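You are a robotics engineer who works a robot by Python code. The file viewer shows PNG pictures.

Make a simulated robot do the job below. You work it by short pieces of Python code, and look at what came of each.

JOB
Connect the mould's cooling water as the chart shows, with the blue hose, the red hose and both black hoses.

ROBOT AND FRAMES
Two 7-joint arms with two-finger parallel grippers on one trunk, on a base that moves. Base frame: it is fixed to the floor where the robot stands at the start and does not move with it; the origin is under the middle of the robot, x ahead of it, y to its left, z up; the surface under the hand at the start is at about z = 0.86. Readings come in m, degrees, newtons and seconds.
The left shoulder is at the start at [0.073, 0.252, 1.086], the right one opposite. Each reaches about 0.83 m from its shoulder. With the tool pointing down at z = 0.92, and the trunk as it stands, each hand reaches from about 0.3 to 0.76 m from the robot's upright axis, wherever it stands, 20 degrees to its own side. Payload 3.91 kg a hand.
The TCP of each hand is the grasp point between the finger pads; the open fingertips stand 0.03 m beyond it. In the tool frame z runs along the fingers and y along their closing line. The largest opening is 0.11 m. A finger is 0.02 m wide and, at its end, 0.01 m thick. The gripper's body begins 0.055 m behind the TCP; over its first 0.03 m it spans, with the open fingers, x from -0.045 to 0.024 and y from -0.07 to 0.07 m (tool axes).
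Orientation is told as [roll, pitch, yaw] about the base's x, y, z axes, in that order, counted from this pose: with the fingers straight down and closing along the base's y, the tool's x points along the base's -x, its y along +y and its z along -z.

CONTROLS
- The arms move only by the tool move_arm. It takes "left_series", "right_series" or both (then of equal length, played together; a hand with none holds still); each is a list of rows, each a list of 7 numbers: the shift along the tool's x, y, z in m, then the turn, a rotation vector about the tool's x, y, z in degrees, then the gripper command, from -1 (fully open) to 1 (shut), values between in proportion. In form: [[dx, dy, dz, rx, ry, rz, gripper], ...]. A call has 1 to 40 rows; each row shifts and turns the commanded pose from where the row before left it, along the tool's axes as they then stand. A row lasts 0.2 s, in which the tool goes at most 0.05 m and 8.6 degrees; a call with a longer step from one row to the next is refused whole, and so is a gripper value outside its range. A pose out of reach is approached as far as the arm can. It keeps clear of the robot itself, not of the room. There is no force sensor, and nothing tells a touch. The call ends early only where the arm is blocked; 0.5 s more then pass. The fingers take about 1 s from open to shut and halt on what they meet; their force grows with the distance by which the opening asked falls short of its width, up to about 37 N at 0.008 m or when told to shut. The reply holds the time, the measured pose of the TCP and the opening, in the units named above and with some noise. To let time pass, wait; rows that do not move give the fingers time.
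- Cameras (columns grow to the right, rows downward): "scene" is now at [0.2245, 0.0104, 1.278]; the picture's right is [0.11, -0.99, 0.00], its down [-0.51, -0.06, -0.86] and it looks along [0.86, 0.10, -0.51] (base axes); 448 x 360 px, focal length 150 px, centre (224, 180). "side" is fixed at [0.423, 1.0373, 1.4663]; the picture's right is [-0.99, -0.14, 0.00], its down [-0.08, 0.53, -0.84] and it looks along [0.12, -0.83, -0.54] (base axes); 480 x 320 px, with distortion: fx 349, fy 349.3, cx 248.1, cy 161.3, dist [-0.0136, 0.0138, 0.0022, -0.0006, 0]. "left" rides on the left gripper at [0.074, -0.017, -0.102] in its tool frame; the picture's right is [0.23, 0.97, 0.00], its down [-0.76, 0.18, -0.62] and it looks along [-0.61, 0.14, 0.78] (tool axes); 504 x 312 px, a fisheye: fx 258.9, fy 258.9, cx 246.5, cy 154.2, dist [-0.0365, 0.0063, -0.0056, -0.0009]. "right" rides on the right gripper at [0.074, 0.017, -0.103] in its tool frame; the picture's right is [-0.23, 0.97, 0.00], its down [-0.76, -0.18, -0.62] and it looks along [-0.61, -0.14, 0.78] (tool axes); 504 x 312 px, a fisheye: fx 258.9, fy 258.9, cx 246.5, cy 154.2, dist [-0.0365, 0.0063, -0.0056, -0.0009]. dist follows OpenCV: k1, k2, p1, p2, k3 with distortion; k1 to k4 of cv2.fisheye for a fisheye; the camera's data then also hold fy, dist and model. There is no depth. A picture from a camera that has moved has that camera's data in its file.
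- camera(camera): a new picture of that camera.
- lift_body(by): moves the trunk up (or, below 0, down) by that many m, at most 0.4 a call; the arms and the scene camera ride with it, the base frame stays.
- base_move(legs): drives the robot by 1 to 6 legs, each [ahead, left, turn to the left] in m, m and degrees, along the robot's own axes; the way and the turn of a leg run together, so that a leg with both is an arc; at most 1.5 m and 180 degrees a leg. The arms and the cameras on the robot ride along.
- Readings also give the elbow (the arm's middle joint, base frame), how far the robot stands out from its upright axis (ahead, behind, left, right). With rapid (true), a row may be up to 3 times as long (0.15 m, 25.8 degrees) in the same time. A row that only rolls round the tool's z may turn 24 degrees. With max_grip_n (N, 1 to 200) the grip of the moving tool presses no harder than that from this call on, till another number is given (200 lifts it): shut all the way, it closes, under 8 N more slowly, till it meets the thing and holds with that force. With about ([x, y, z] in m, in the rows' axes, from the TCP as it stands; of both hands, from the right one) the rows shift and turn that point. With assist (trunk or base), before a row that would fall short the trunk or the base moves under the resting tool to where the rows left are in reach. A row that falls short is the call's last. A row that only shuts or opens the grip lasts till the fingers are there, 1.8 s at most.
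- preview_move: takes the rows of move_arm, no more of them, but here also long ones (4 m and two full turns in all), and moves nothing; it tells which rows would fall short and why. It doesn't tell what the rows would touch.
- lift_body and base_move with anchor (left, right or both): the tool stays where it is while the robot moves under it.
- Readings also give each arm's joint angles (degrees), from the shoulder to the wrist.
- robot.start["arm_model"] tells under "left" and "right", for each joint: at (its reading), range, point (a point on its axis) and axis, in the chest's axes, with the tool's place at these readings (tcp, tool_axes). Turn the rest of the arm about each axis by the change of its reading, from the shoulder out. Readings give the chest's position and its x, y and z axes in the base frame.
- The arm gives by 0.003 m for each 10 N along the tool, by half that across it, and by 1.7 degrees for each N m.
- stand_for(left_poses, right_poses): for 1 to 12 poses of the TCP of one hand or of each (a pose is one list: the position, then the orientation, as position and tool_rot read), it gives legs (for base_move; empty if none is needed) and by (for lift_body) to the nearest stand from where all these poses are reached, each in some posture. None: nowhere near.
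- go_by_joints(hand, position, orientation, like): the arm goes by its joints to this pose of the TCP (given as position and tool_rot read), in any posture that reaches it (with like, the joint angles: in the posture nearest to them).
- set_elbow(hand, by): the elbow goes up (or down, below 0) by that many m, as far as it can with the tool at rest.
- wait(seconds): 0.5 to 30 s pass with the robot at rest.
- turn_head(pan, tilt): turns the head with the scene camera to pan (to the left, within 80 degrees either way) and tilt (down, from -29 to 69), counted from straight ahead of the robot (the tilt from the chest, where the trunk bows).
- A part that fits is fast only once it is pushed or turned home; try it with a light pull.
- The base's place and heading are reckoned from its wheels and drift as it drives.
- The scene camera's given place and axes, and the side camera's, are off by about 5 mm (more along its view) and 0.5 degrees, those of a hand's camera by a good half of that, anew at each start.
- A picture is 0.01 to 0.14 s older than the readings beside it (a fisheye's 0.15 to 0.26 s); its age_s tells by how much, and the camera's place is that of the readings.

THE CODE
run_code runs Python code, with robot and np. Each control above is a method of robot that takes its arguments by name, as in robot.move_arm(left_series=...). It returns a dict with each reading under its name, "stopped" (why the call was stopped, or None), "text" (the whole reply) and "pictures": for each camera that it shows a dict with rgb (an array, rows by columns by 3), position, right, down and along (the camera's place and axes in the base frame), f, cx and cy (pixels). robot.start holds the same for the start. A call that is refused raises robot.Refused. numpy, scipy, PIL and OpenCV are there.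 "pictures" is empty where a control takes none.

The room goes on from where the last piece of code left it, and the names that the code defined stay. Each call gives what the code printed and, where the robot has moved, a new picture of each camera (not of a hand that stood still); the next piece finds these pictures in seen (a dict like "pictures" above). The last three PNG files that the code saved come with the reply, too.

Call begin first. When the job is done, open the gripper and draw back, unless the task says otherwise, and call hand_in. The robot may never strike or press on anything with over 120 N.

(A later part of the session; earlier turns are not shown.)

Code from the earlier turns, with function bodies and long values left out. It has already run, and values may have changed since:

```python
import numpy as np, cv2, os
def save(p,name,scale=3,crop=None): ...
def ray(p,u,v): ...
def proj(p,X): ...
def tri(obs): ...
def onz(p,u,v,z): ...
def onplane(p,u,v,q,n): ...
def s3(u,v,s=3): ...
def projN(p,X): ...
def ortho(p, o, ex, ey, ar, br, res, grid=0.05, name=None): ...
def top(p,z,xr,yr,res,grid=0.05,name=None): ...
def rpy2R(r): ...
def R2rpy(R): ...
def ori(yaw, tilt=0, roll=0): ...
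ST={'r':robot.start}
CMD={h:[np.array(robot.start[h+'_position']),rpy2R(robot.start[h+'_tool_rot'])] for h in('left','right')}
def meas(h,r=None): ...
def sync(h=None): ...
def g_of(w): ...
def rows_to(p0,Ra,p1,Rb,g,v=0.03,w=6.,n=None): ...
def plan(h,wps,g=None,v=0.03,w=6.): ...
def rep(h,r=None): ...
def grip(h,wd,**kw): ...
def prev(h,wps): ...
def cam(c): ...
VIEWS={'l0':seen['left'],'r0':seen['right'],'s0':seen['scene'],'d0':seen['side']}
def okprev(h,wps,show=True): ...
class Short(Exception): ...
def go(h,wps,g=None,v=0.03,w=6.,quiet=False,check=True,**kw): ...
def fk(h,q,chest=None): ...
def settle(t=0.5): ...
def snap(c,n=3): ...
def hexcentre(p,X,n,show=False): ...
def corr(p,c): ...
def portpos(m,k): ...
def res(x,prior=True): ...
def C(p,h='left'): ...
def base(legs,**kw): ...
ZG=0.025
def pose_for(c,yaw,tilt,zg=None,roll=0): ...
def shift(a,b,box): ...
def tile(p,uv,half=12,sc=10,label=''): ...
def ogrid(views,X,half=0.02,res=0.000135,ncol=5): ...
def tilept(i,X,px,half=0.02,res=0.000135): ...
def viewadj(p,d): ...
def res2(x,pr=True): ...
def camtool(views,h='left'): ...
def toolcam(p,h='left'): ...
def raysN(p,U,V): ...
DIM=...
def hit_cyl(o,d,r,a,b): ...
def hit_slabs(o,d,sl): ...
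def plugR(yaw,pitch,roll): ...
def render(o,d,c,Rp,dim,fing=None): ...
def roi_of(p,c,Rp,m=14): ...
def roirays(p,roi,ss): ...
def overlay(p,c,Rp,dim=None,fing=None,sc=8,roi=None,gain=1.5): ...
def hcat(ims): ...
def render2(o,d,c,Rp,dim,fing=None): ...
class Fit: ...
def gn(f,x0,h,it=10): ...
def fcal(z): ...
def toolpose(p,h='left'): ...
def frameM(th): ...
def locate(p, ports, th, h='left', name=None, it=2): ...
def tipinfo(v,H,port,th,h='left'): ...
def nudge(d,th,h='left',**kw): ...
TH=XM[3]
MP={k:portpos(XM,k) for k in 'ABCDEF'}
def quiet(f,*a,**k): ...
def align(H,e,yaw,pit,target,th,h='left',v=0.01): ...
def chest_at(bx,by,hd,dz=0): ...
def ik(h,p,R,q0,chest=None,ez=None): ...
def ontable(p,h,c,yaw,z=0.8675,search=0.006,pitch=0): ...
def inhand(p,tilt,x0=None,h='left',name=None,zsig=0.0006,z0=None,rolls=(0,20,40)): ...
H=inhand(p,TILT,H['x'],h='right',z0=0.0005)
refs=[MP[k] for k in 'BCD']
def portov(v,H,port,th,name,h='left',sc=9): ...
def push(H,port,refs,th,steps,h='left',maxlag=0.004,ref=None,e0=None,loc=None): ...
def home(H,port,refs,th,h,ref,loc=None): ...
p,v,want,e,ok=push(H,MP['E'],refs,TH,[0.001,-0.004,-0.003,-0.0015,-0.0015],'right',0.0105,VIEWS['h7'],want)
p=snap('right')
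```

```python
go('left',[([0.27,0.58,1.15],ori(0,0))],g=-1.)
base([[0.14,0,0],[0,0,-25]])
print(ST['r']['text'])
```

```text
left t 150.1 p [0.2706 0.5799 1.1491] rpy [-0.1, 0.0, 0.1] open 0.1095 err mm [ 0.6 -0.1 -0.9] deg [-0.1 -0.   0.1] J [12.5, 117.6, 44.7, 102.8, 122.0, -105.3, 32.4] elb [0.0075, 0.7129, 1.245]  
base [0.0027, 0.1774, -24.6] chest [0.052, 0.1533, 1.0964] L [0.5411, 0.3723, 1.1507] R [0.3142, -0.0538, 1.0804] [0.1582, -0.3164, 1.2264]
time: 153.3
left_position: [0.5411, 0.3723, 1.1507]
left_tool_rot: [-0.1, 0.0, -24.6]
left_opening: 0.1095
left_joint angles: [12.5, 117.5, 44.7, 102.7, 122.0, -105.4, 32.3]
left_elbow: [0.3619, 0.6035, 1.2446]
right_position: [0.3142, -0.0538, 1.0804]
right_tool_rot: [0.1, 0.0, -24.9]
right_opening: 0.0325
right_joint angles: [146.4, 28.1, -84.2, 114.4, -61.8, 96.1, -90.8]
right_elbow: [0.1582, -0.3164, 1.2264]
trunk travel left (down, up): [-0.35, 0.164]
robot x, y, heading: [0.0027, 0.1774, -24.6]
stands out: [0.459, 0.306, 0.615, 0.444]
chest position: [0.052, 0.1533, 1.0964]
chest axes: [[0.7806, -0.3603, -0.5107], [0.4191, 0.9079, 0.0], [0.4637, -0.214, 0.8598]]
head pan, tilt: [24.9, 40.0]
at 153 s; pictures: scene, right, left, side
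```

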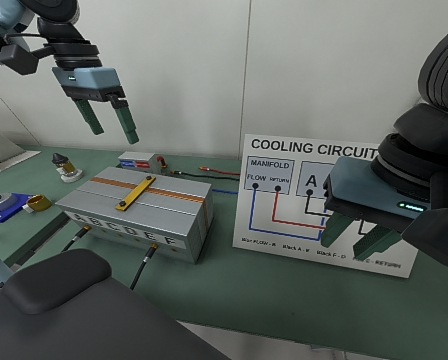

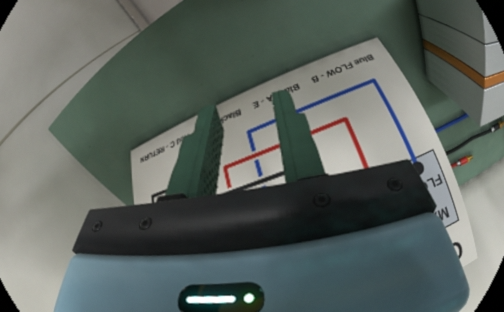

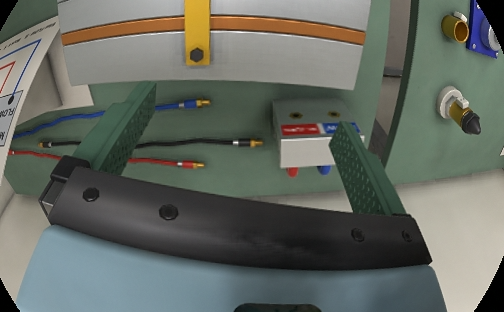

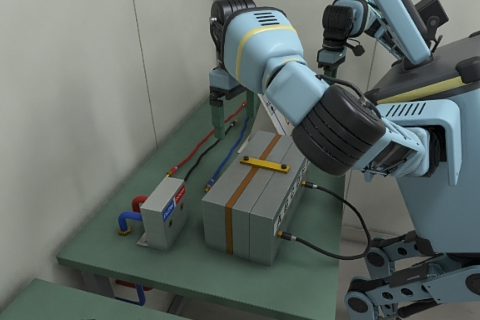

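```python
MV=[snap('left')]
poses=[([0.61,0.46,1.06],ori(-9,0)),([0.635,0.38,1.04],ori(25,8)),([0.63,0.53,1.04],ori(-45,8)),([0.635,0.455,1.04],ori(-9,0))]
for q in poses:
    go('left',[q],g=-1.); MV.append(snap('left'))
im=np.vstack([np.hstack([MV[i]['rgb'] if i<len(MV) else MV[0]['rgb']*0 for i in (j,j+1)]) for j in (1,3)])
save(im,'a.png',1.5)
save(hcat([top(C(MV[i]),0.98,(0.56,0.76),(0.36,0.54),0.0003,0.02) for i in (0,1)]),'b.png',1)
save(hcat([top(C(MV[i]),1.0,(0.50,0.66),(0.36,0.54),0.0003,0.02) for i in (0,1)]),'c.png',1)
```

```text
left t 155.3 p [0.6106 0.4612 1.0613] rpy [0.2, 0.3, -9.0] open 0.1095 err mm [0.6 1.2 1.3] deg [ 0.2  0.3 -0. ] J [9.3, 107.2, 35.1, 95.3, 107.5, -101.1, 31.0] elb [0.3642, 0.6279, 1.1844]  
left t 157.5 p [0.6358 0.3812 1.0399] rpy [0.2, -8.0, 24.9] open 0.1095 err mm [ 0.8  1.2 -0.1] deg [ 0.2  0.1 -0.1] J [0.7, 119.1, 35.5, 99.3, 107.1, -85.9, 75.0] elb [0.3911, 0.588, 1.2275]  
left t 160.8 p [0.6286 0.5303 1.0404] rpy [0.0, -8.1, -45.2] open 0.1095 err mm [-1.4  0.3  0.4] deg [-0.1 -0.1 -0.2] J [16.1, 94.3, 35.0, 91.1, 97.3, -102.4, -15.9] elb [0.3408, 0.6593, 1.1204]  
left t 163.1 p [0.6343 0.4561 1.039 ] rpy [0.0, 0.0, -8.9] open 0.1095 err mm [-0.7  1.1 -1. ] deg [0.  0.  0.1] J [4.1, 110.1, 34.4, 91.8, 108.0, -95.4, 28.9] elb [0.3732, 0.6195, 1.1901]
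at 164 s; pictures: scene, left, side, a.png, b.png, c.png
```

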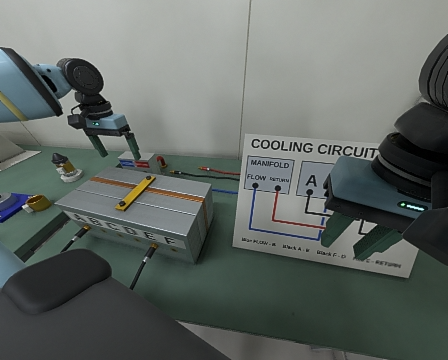

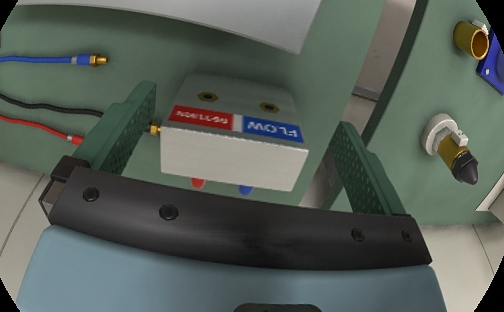

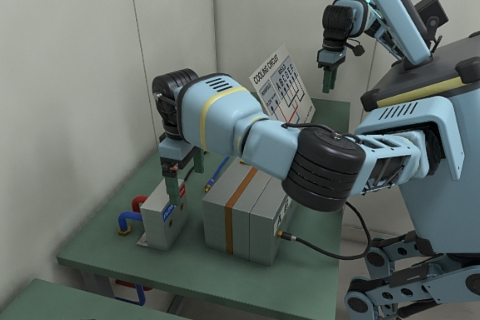

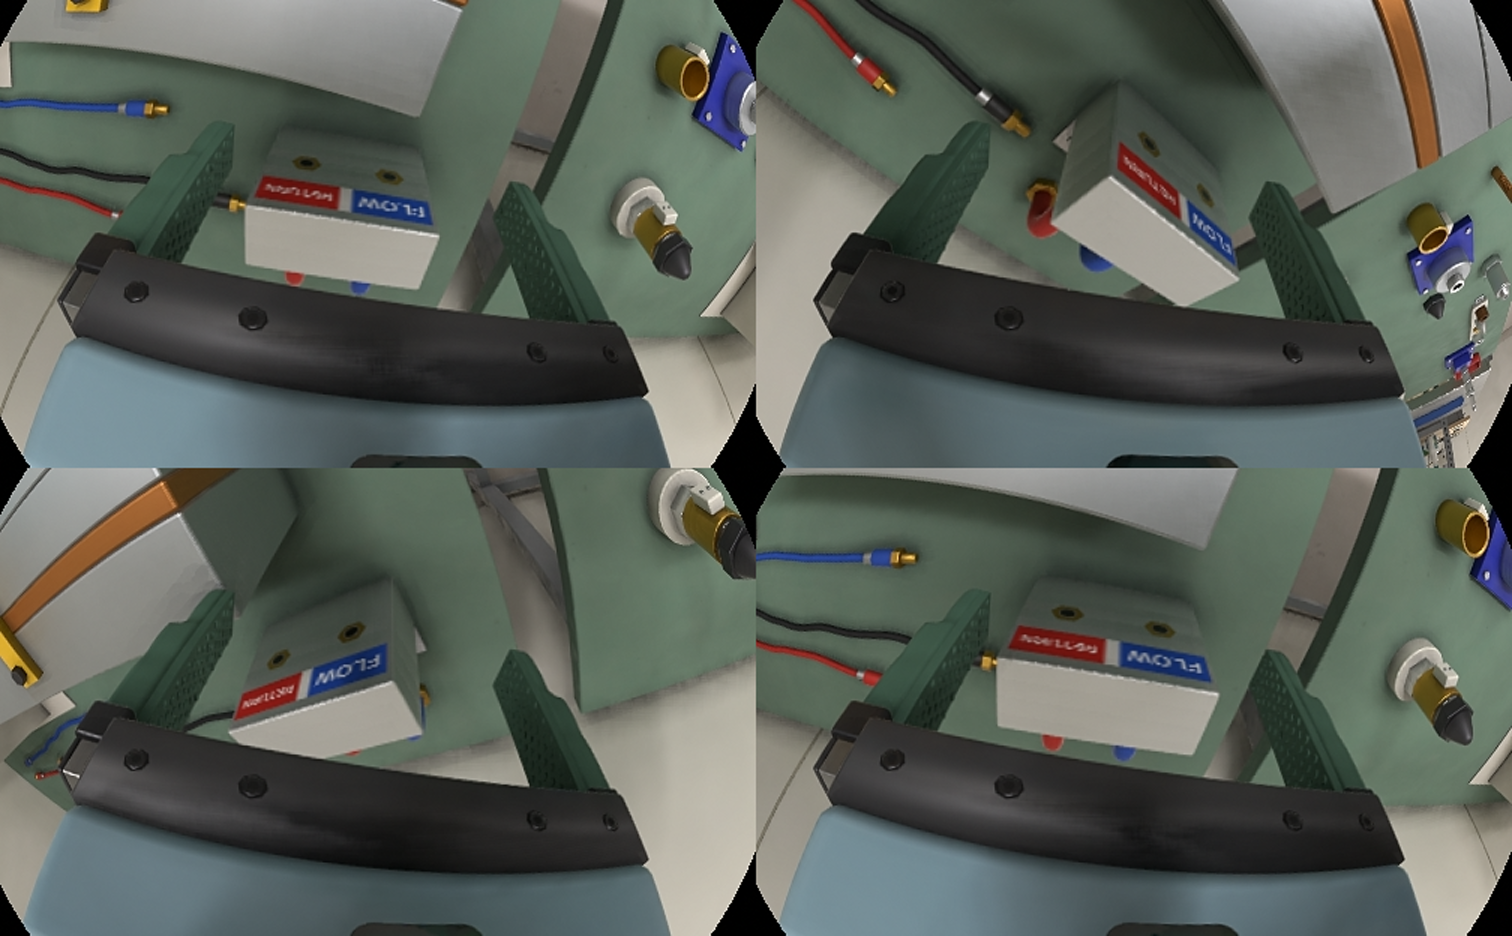

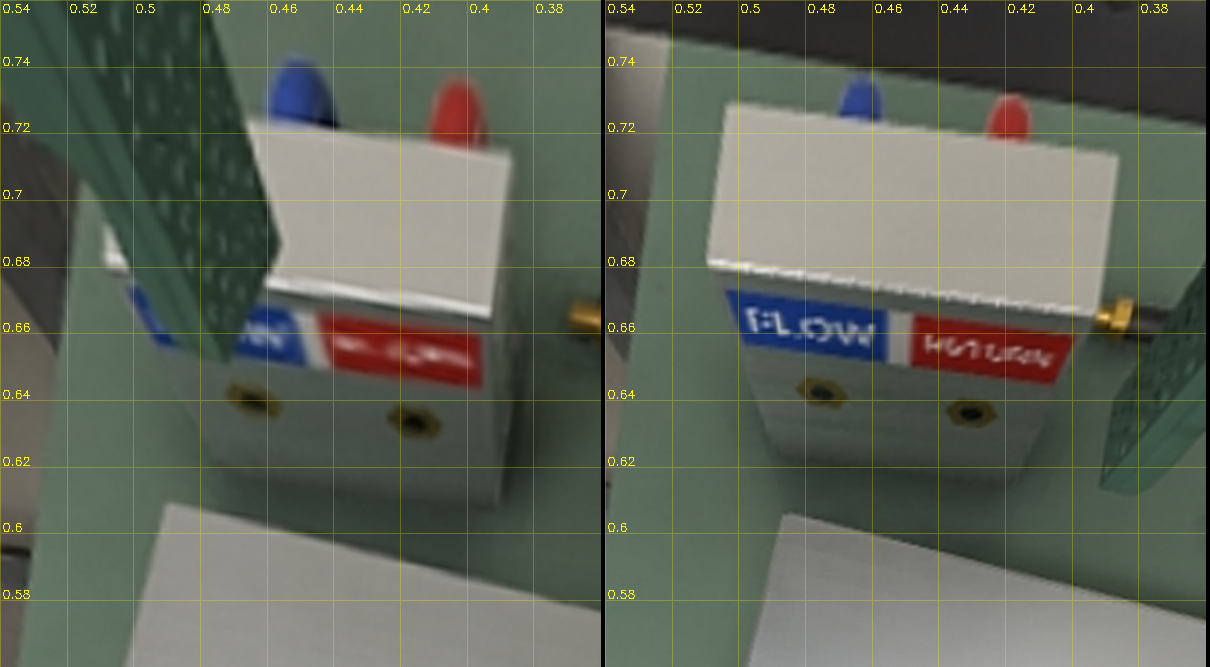

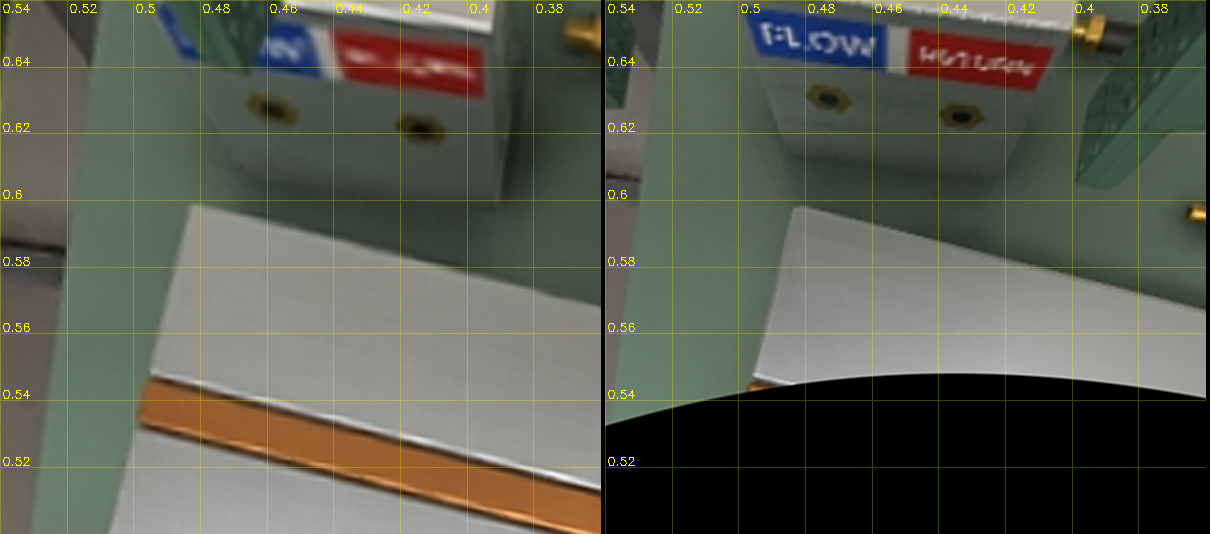

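```python
gs={1:{'F':(389,176),'R':(306,163)},2:{'F':(1205-756,195),'R':(1150-756,144)},3:{'F':(351,633-468),'R':(279,660-468)},4:{'F':(1160-756,629-468),'R':(1067-756,613-468)}}
TN=np.radians(-7.6); nN=frameM(TN)[:,0]
NP={k:tri([(C(MV[i]),*s3(*gs[i][k],1.5)) for i in gs])[0] for k in 'FR'}; print(NP)
for it in range(2):
    ON=[];tiles=[]
    for i in gs:
        for k in 'FR':
            uv,ar,im=hexcentre(C(MV[i]),NP[k],nN); ON.append((i,k,uv,ar)); tiles.append(im)
    NP={k:tri([(C(MV[i]),*uv) for i,kk,uv,ar in ON if kk==k])[0] for k in 'FR'}
print(NP,np.linalg.norm(NP['F']-NP['R']),np.degrees(np.arctan2(*(NP['F']-NP['R'])[:2])),[round(o[3]) for o in ON])
save(np.hstack(tiles),'a.png',1.2)
save(hcat([top(C(MV[i]),0.98,(0.65,0.74),(0.38,0.52),0.0002,0.01) for i in (1,4)]),'b.png',1)
save(np.vstack([ortho(C(MV[i]),(NP['F']+NP['R'])/2,-frameM(TN)[:,1],[0,0,-1.],(-0.07,0.07),(-0.07,0.03),0.0002,0.01) for i in (1,4)]),'c.png',1)
```

```text
{'F': array([0.6773, 0.4812, 0.919 ]), 'R': array([0.6695, 0.4217, 0.9191])}
{'F': array([0.6774, 0.4812, 0.9186]), 'R': array([0.6695, 0.4215, 0.9186])} 0.06024104820183468 7.553391291782068 [322, 314, 327, 329, 315, 321, 320, 312]
at 164 s; pictures: a.png, b.png, c.png
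```

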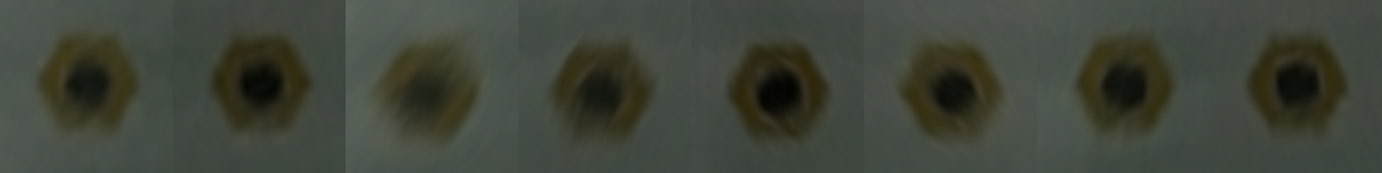

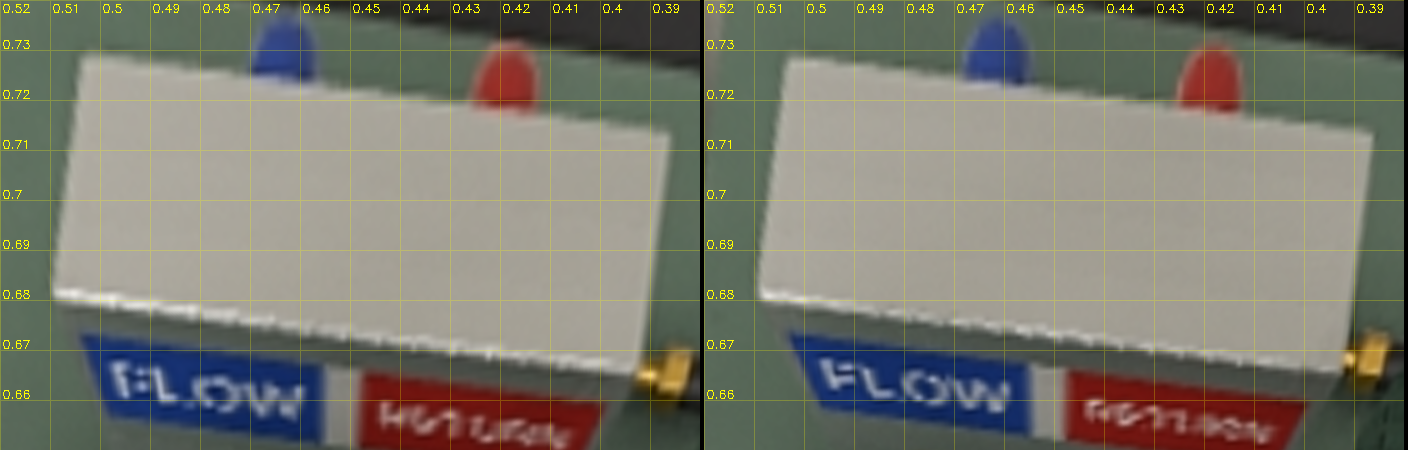

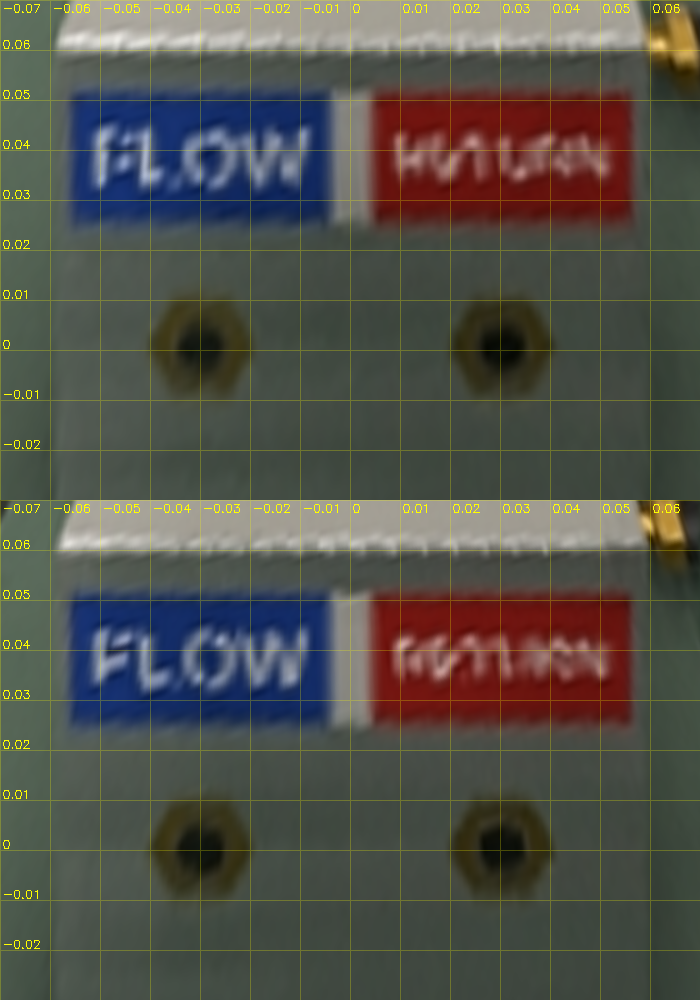

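```python
TN=np.radians(-7.55); YN=-7.55; nN=frameM(TN)[:,0]
mid=np.mean([onz(C(MV[i]),*uv,0.92) for i,k,uv,ar in ON if i in(1,3,4)],0); print(mid)
NP={'F':mid+frameM(TN)[:,1]*0.03,'R':mid-frameM(TN)[:,1]*0.03}; print(NP)
a=onz(C(MV[4]),*s3(916-756,558-468,1.5),0.8675); b=onz(C(MV[4]),*s3(867-756,557-468,1.5),0.8675); print(a,b,np.degrees(np.arctan2(*(a-b)[1::-1])))
c=b+(a-b)/np.linalg.norm(a-b)*0.016
go('left',[([0.65,0.33,1.08],ori(40,0)),pose_for(c+[0,0,0.17],80,0),pose_for(c+[0,0,0.06],80,0)],g=g_of(0.04))
p=snap('left'); c,yw,rl,im=ontable(p,'left',c,80); save(im,'a.png',1)
```

```text
[0.6728 0.4516 0.92  ]
{'F': array([0.6767, 0.4814, 0.92  ]), 'R': array([0.6689, 0.4219, 0.92  ])}
[0.646  0.2889 0.8675] [0.6402 0.2374 0.8675] 83.57605623651952
left t 168.1 p [0.6422 0.2534 0.9523] rpy [0.1, -0.2, 80.0] open 0.0402 err mm [ 0.2  0.1 -0.2] deg [0.2 0.1 0. ] J [-20.6, 136.3, 40.9, 91.6, 117.9, -71.6, 136.0] elb [0.4557, 0.4829, 1.2293]  
plug on table [0.6411 0.2563 0.8675] yaw 84.0 roll 9 cost 1500
at 169 s; pictures: scene, left, side, a.png
```

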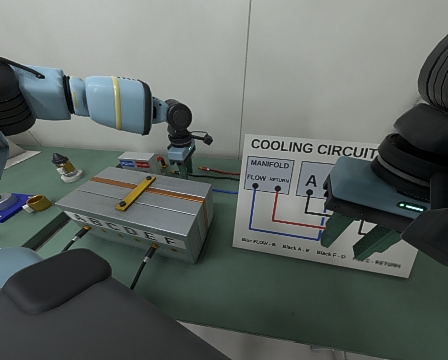

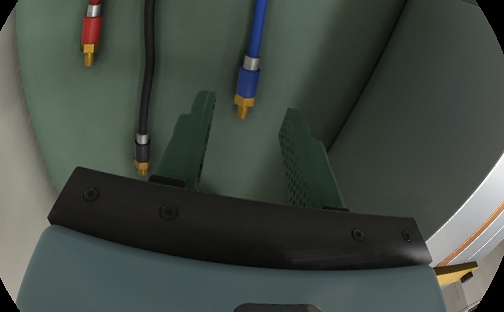

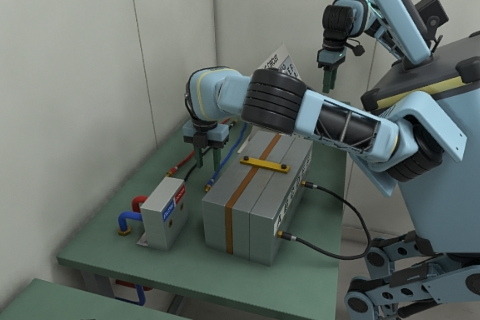

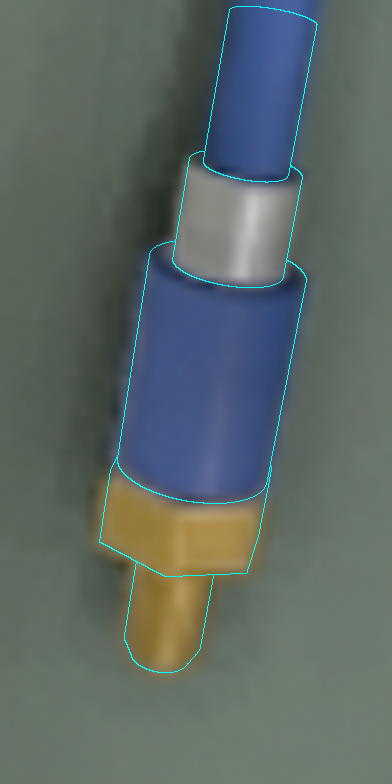

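```python
def pick(h,c,yw,tilt,ahead=0.0015,ztab=0.860,lift=0.05):
    ax=plugR(yw,0,0)[:,0]; t=np.radians(tilt); cz=ztab+0.005*np.cos(t)+0.01*abs(np.sin(t))+0.0003
    g=np.r_[(c+ax*ahead)[:2],cz]
    go(h,[pose_for(g+[0,0,0.012],yw,tilt)],v=0.015,quiet=True)
    p=snap(h); c2,yw2,rl,im1=ontable(p,h,c,yw,z=ztab+0.0075,search=0.002)
    pt,Rt=toolpose(p,h); off=(pt-CMD[h][0])[:2]; print('tool by cam - cmd',(pt-CMD[h][0])*1000)
    g=np.r_[(c2+ax*ahead)[:2]-off,cz]
    go(h,[pose_for(g,yw2,tilt)],v=0.006,check=False,quiet=True)
    grip(h,0); z0=ztab+0.0075-cz
    p=snap(h); H=inhand(p,tilt,h=h,z0=z0,rolls=(rl,)); ims=[im1,H['im']]
    go(h,[(CMD[h][0]+[0,0,lift],None)],v=0.015)
    p=snap(h); H=inhand(p,tilt,H['x'],h=h,z0=z0); ims.append(H['im']); H['z0']=z0; H['p']=p
    save(hcat(ims),'a.png',1); return H
H=pick('left',c,yw,0,0.002,lift=0.065)
```

```text
plug on table [0.6415 0.2569 0.8675] yaw 83.9 roll 11 cost 1898
tool by cam - cmd [-0.4796  4.3374 -0.9173]
left t 172.2 p [0.6423 0.2545 0.8902] rpy [0.0, -0.2, 83.5] open 0.0143 err mm [ 0.1 -0.  -0.1] deg [ 0.2 -0.  -0.4] J [-27.0, 135.9, 39.3, 93.0, 113.7, -64.2, 141.5] elb [0.4689, 0.4792, 1.2022]  
inhand mm [-0.53  0.02  2.42] yaw,pitch,roll [0.  1.  6.7] cost 1885 tip px [236.3528 164.5864]
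left t 174.1 p [0.6402 0.2551 0.9536] rpy [0.1, -0.2, 83.5] open 0.0143 err mm [-2.   0.6 -1.7] deg [ 0.2  0.1 -0.4] J [-20.4, 135.7, 40.8, 92.4, 117.5, -71.5, 139.9] elb [0.4543, 0.4882, 1.2286]  
inhand mm [-0.38  0.09  2.2 ] yaw,pitch,roll [0.  1.1 7.8] cost 2195 tip px [236.4157 164.5897]
at 175 s; pictures: scene, left, side, a.png
```

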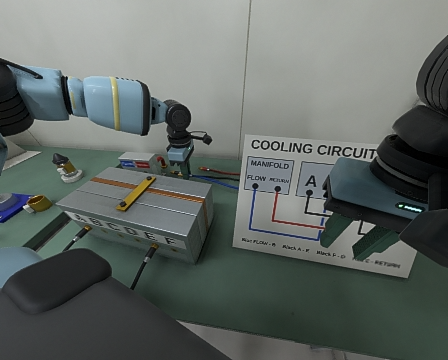

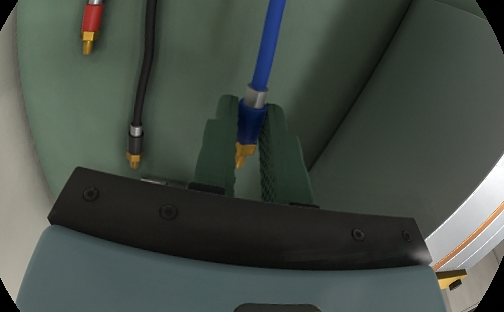

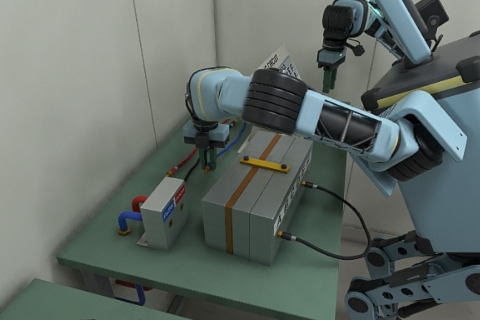

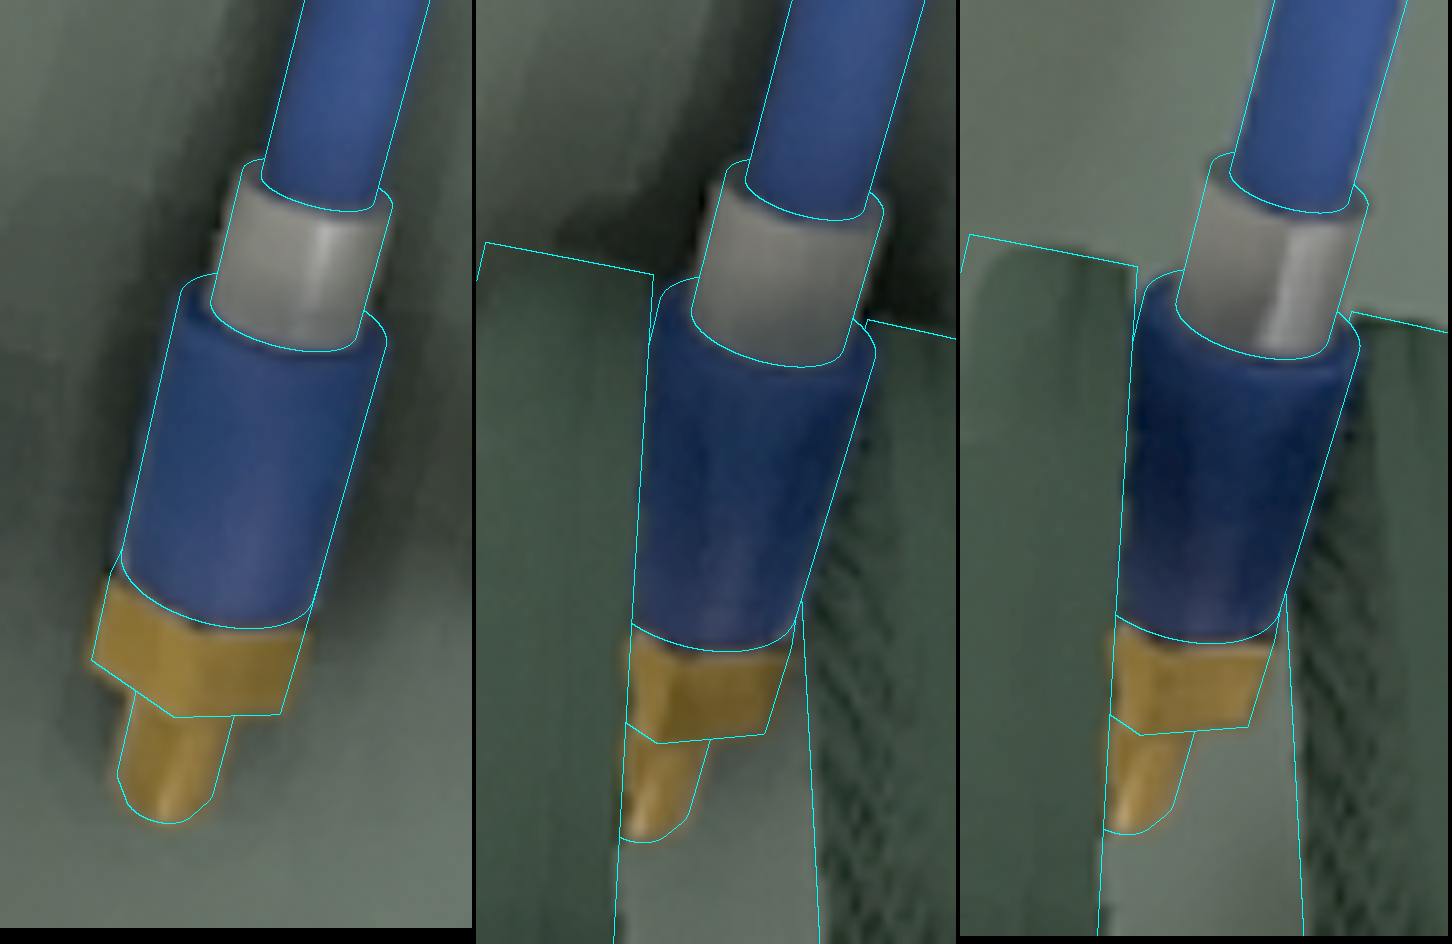

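```python
def PP(c,yaw,tilt,H): # tool pose that puts the held plug's centre at c
    R=ori(yaw,tilt); return np.array(c,float)-R@H['c'],R
wps=[PP([0.638,0.32,0.937],60,0,H),PP([0.628,0.39,0.94],35,0,H),PP([0.630,0.45,0.94],28,0,H)]
go('left',wps,v=0.012,w=4)
save(snap('left'),'a.png',2.5); save(snap('side'),'b.png',5,(100,80,340,280))
```

```text
left t 178.7 p [0.6302 0.4514 0.9615] rpy [0.3, -0.2, 27.7] open 0.0143 err mm [-0.2  1.3 -1.3] deg [ 0.4 -0.  -0.3] J [-4.7, 105.2, 36.1, 97.3, 101.9, -88.3, 68.7] elb [0.3788, 0.6287, 1.1586]
at 180 s; pictures: scene, left, side, a.png, b.png
```

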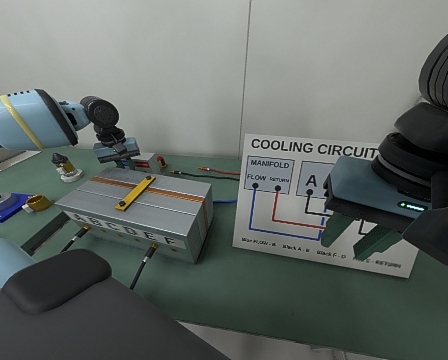

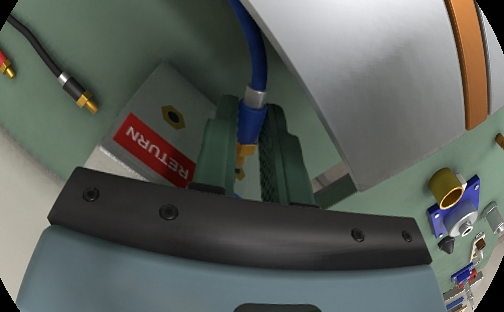

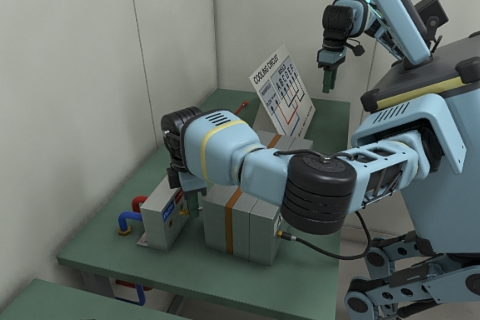

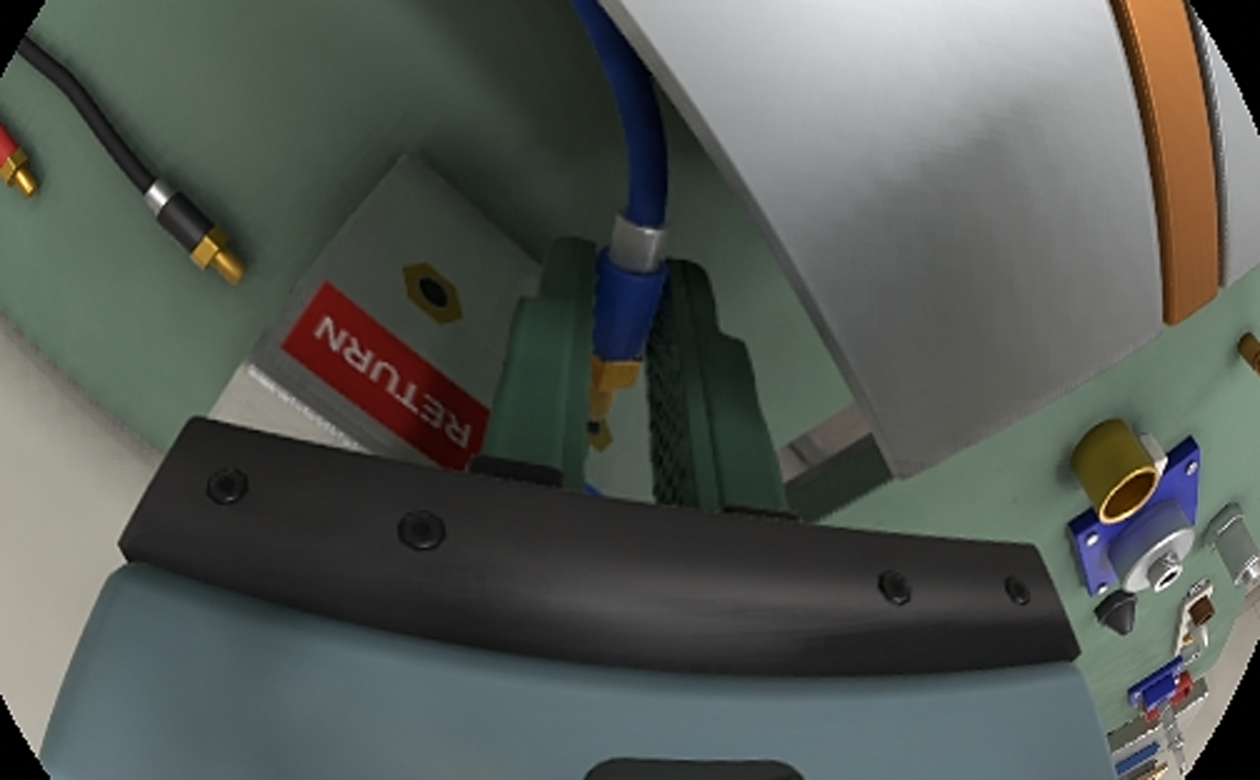

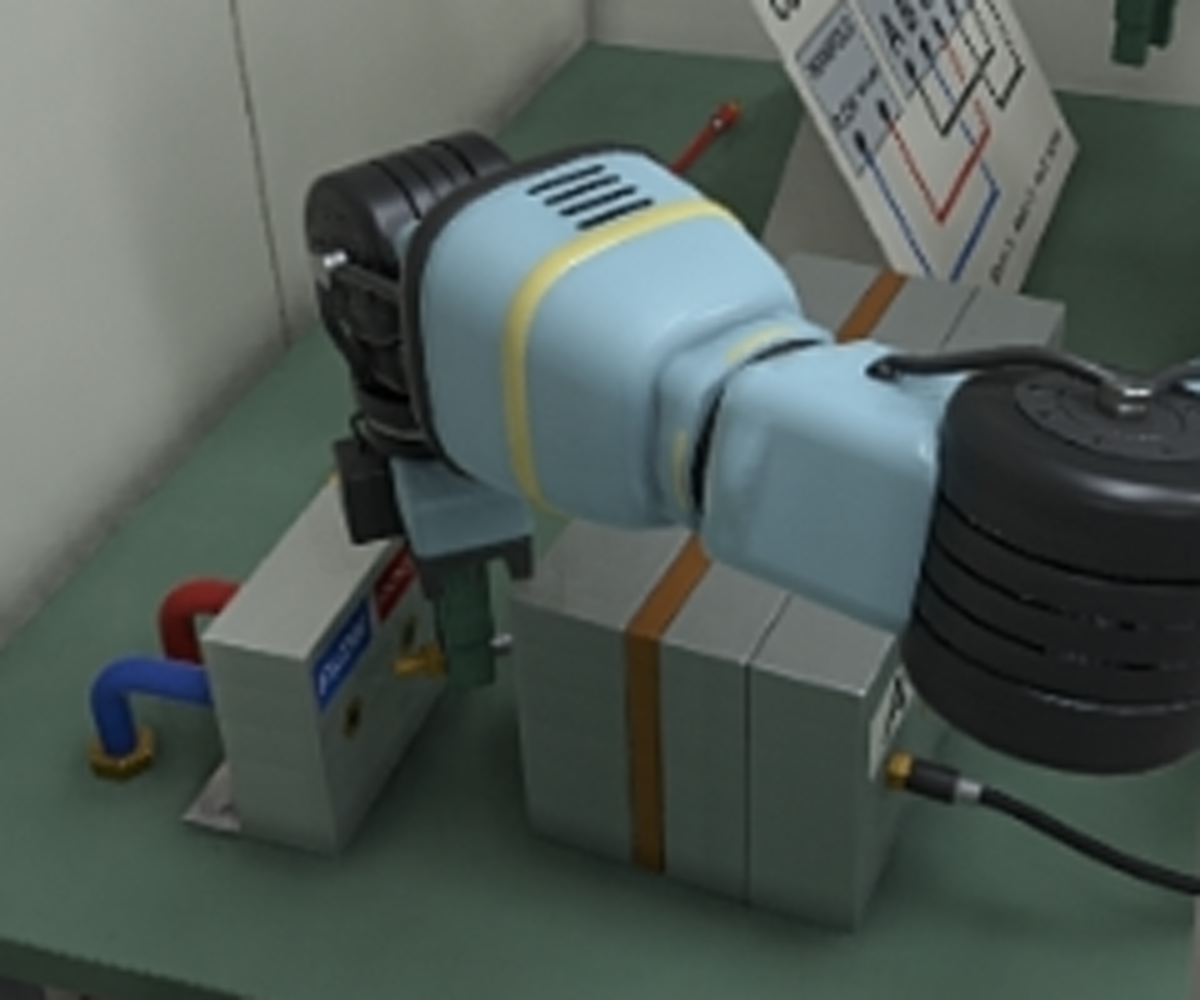

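```python
def tipPP(tip,yaw,tilt,H):
    R=ori(yaw,tilt); return np.array(tip,float)-R@(H['c']+H['R'][:,0]*DIM['n2']),R
t0=NP['F']-nN*0.010
go('left',[tipPP(t0+[0,0,0.012],15,0,H),tipPP(t0+[0,0,0.008],YN,0,H),tipPP(t0,YN,0,H)],v=0.006,w=3)
p=snap('left'); VIEWS['b1']=p; H2=inhand(p,0,H['x'],z0=H['z0'],name='b.png')
v=locate(p,[NP['R']],TN,name='c.png'); e,y,pi=tipinfo(v,H,NP['F'],TN)
portov(v,H,NP['F'],TN,'a.png'); save(p,'c.png',2.5)
```

```text
left t 183.0 p [0.636  0.4879 0.9426] rpy [0.2, 0.2, -7.5] open 0.0143 err mm [1.7 1.  0.4] deg [0.2 0.2 0. ] J [-4.3, 100.8, 34.7, 94.8, 98.7, -88.6, 28.1] elb [0.3677, 0.6413, 1.1369]  
inhand mm [-0.39  1.4   2.16] yaw,pitch,roll [-6.4  2.3 -7.5] cost 2509 tip px [232.7232 164.3527]
  loc shift mm [-0.3  -0.92  0.18] deg [-0.01  0.   -0.01] res px [-0. -0.] areas [297]
  tip in/left/up mm [-8.41  2.43 -0.89] yaw 0.0 pitch 1.0
at 184 s; pictures: scene, left, side, b.png, a.png, c.png
```

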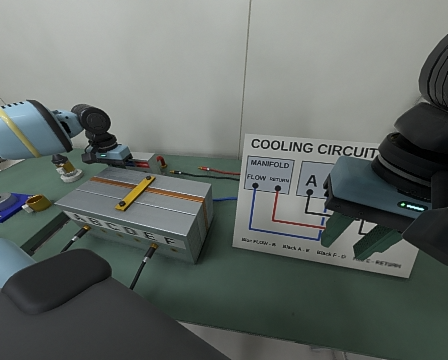

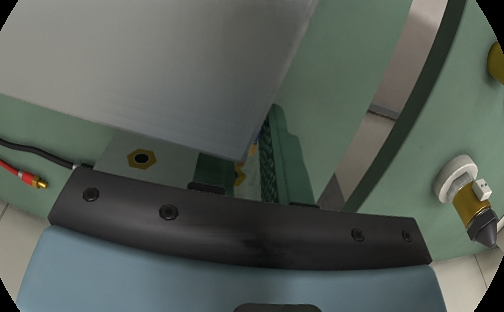

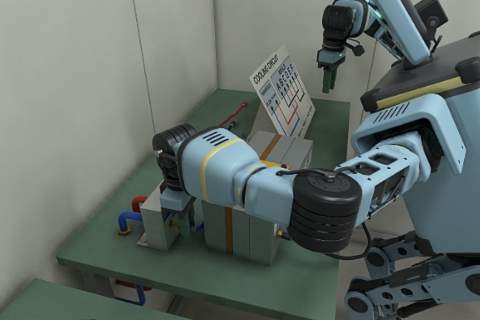

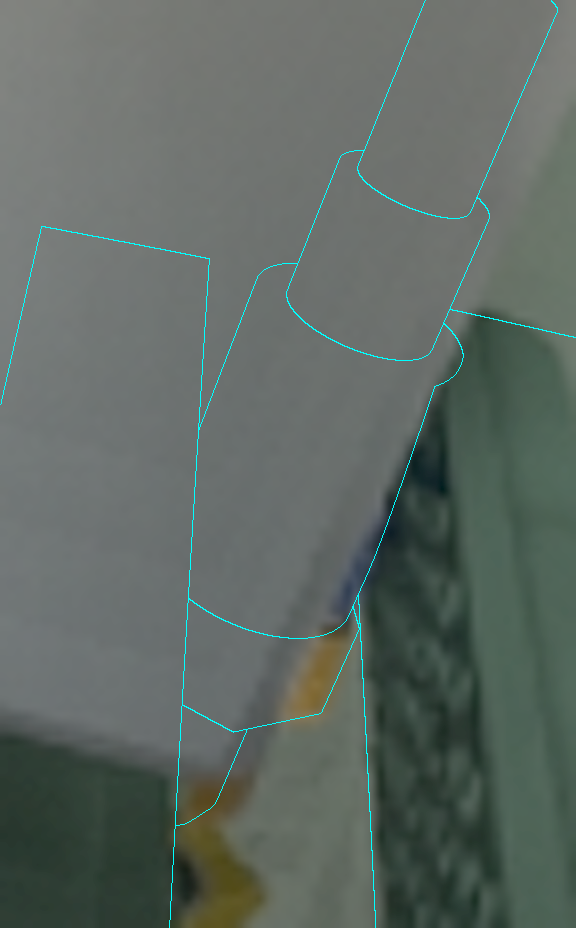

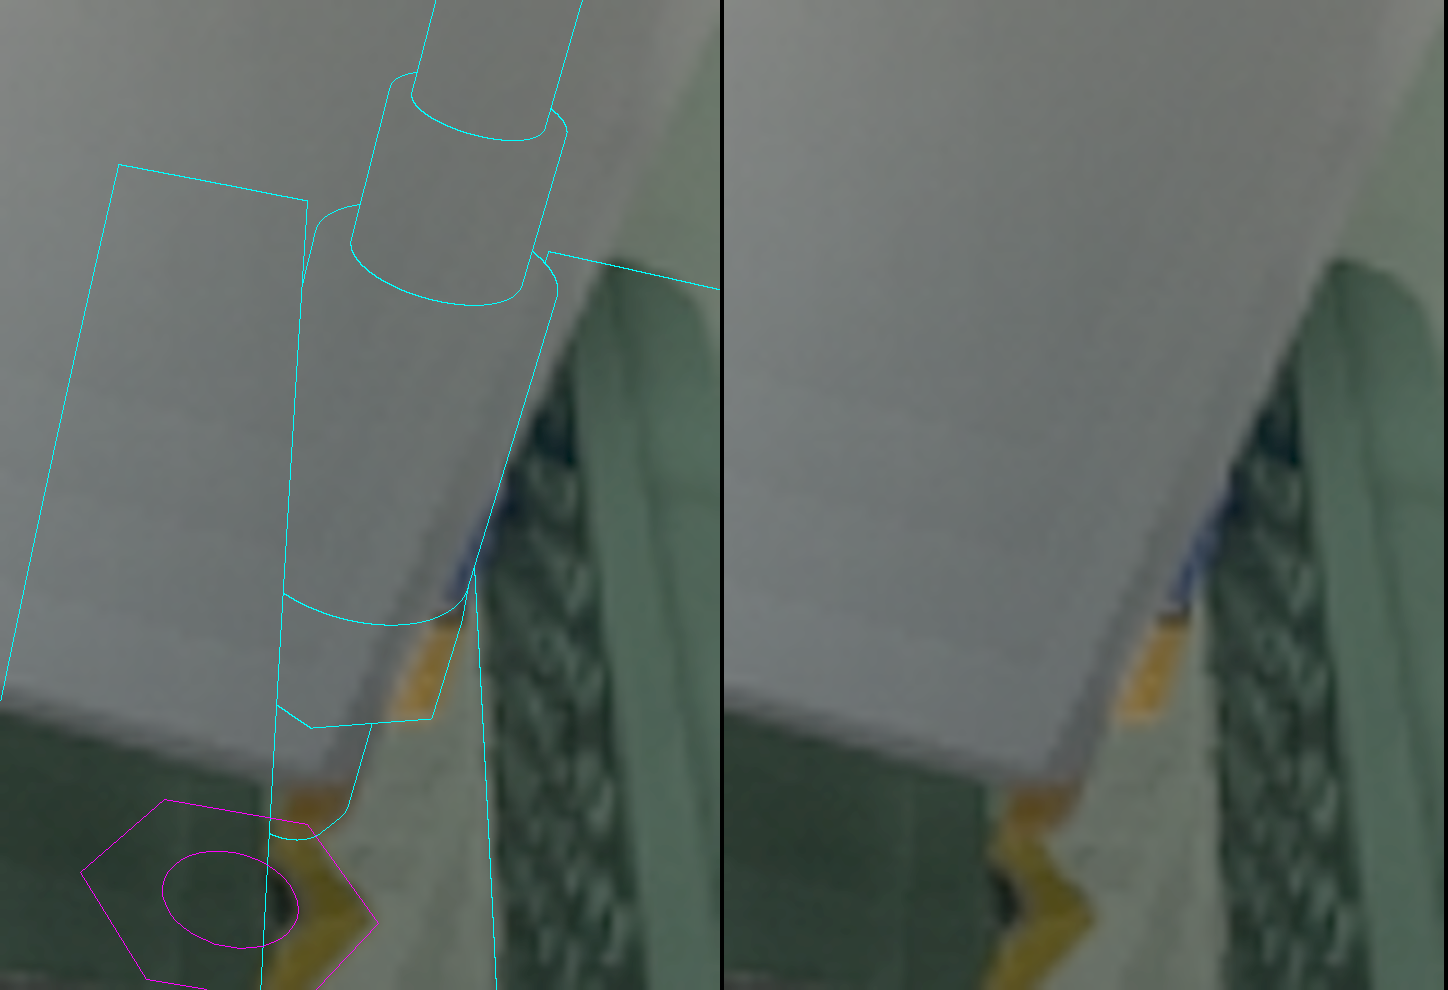

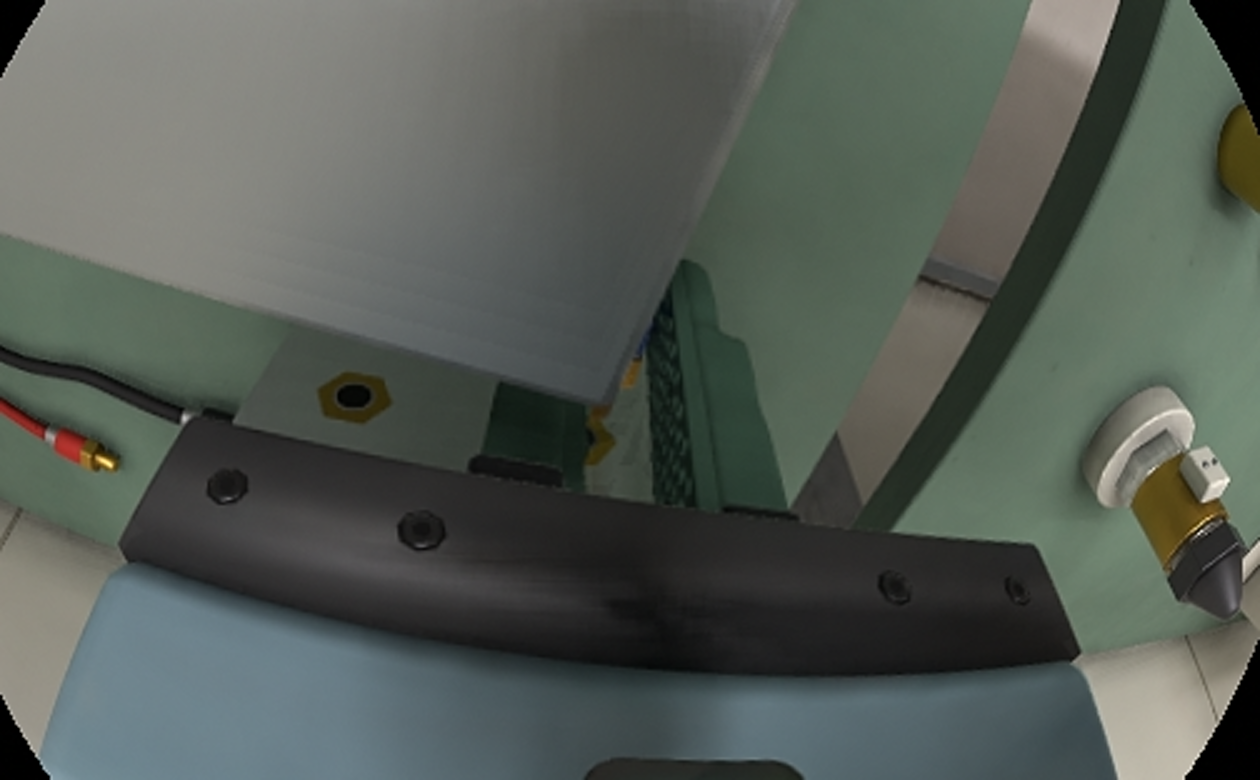

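```python
def mkH(x,tilt):
    Lr=ori(0,tilt).T; x=np.array(x,float); return dict(x=x,c=np.array([0,0,ZG])+Lr@x[:3],R=Lr@plugR(*x[3:6]))
xx=H['x'].copy(); xx[3]=1.4; xx[4]=0.7; HB=mkH(xx,0)
e,y,pi=tipinfo(v,HB,NP['F'],TN)
align(HB,e,y*0.7,0,[-0.003,0.0002,-0.0005],TN,v=0.003)
p=snap('left'); VIEWS['b2']=p
v=locate(p,[NP['R']],TN); e,y,pi=tipinfo(v,HB,NP['F'],TN); rep('left')
portov(v,HB,NP['F'],TN,'a.png'); save(snap('side',6),'b.png',10,(150,180,230,250))
```

```text
tip in/left/up mm [-8.42  3.24 -1.11] yaw 1.4 pitch 0.6
  loc shift mm [-0.25 -1.23  0.37] deg [-0.01 -0.   -0.01] res px [-0. -0.] areas [299]
  tip in/left/up mm [-4.29  0.28 -0.64] yaw 0.1 pitch 0.6
left t 185.0 p [0.6402 0.4851 0.9418] rpy [0.1, 0.1, -8.8] open 0.0143 err mm [ 0.9  1.4 -1. ] deg [ 0.1  0.1 -0.3] J [-5.2, 102.0, 34.7, 93.9, 99.5, -87.6, 26.6] elb [0.3733, 0.6381, 1.142]
at 185 s; pictures: scene, left, side, a.png, b.png
```

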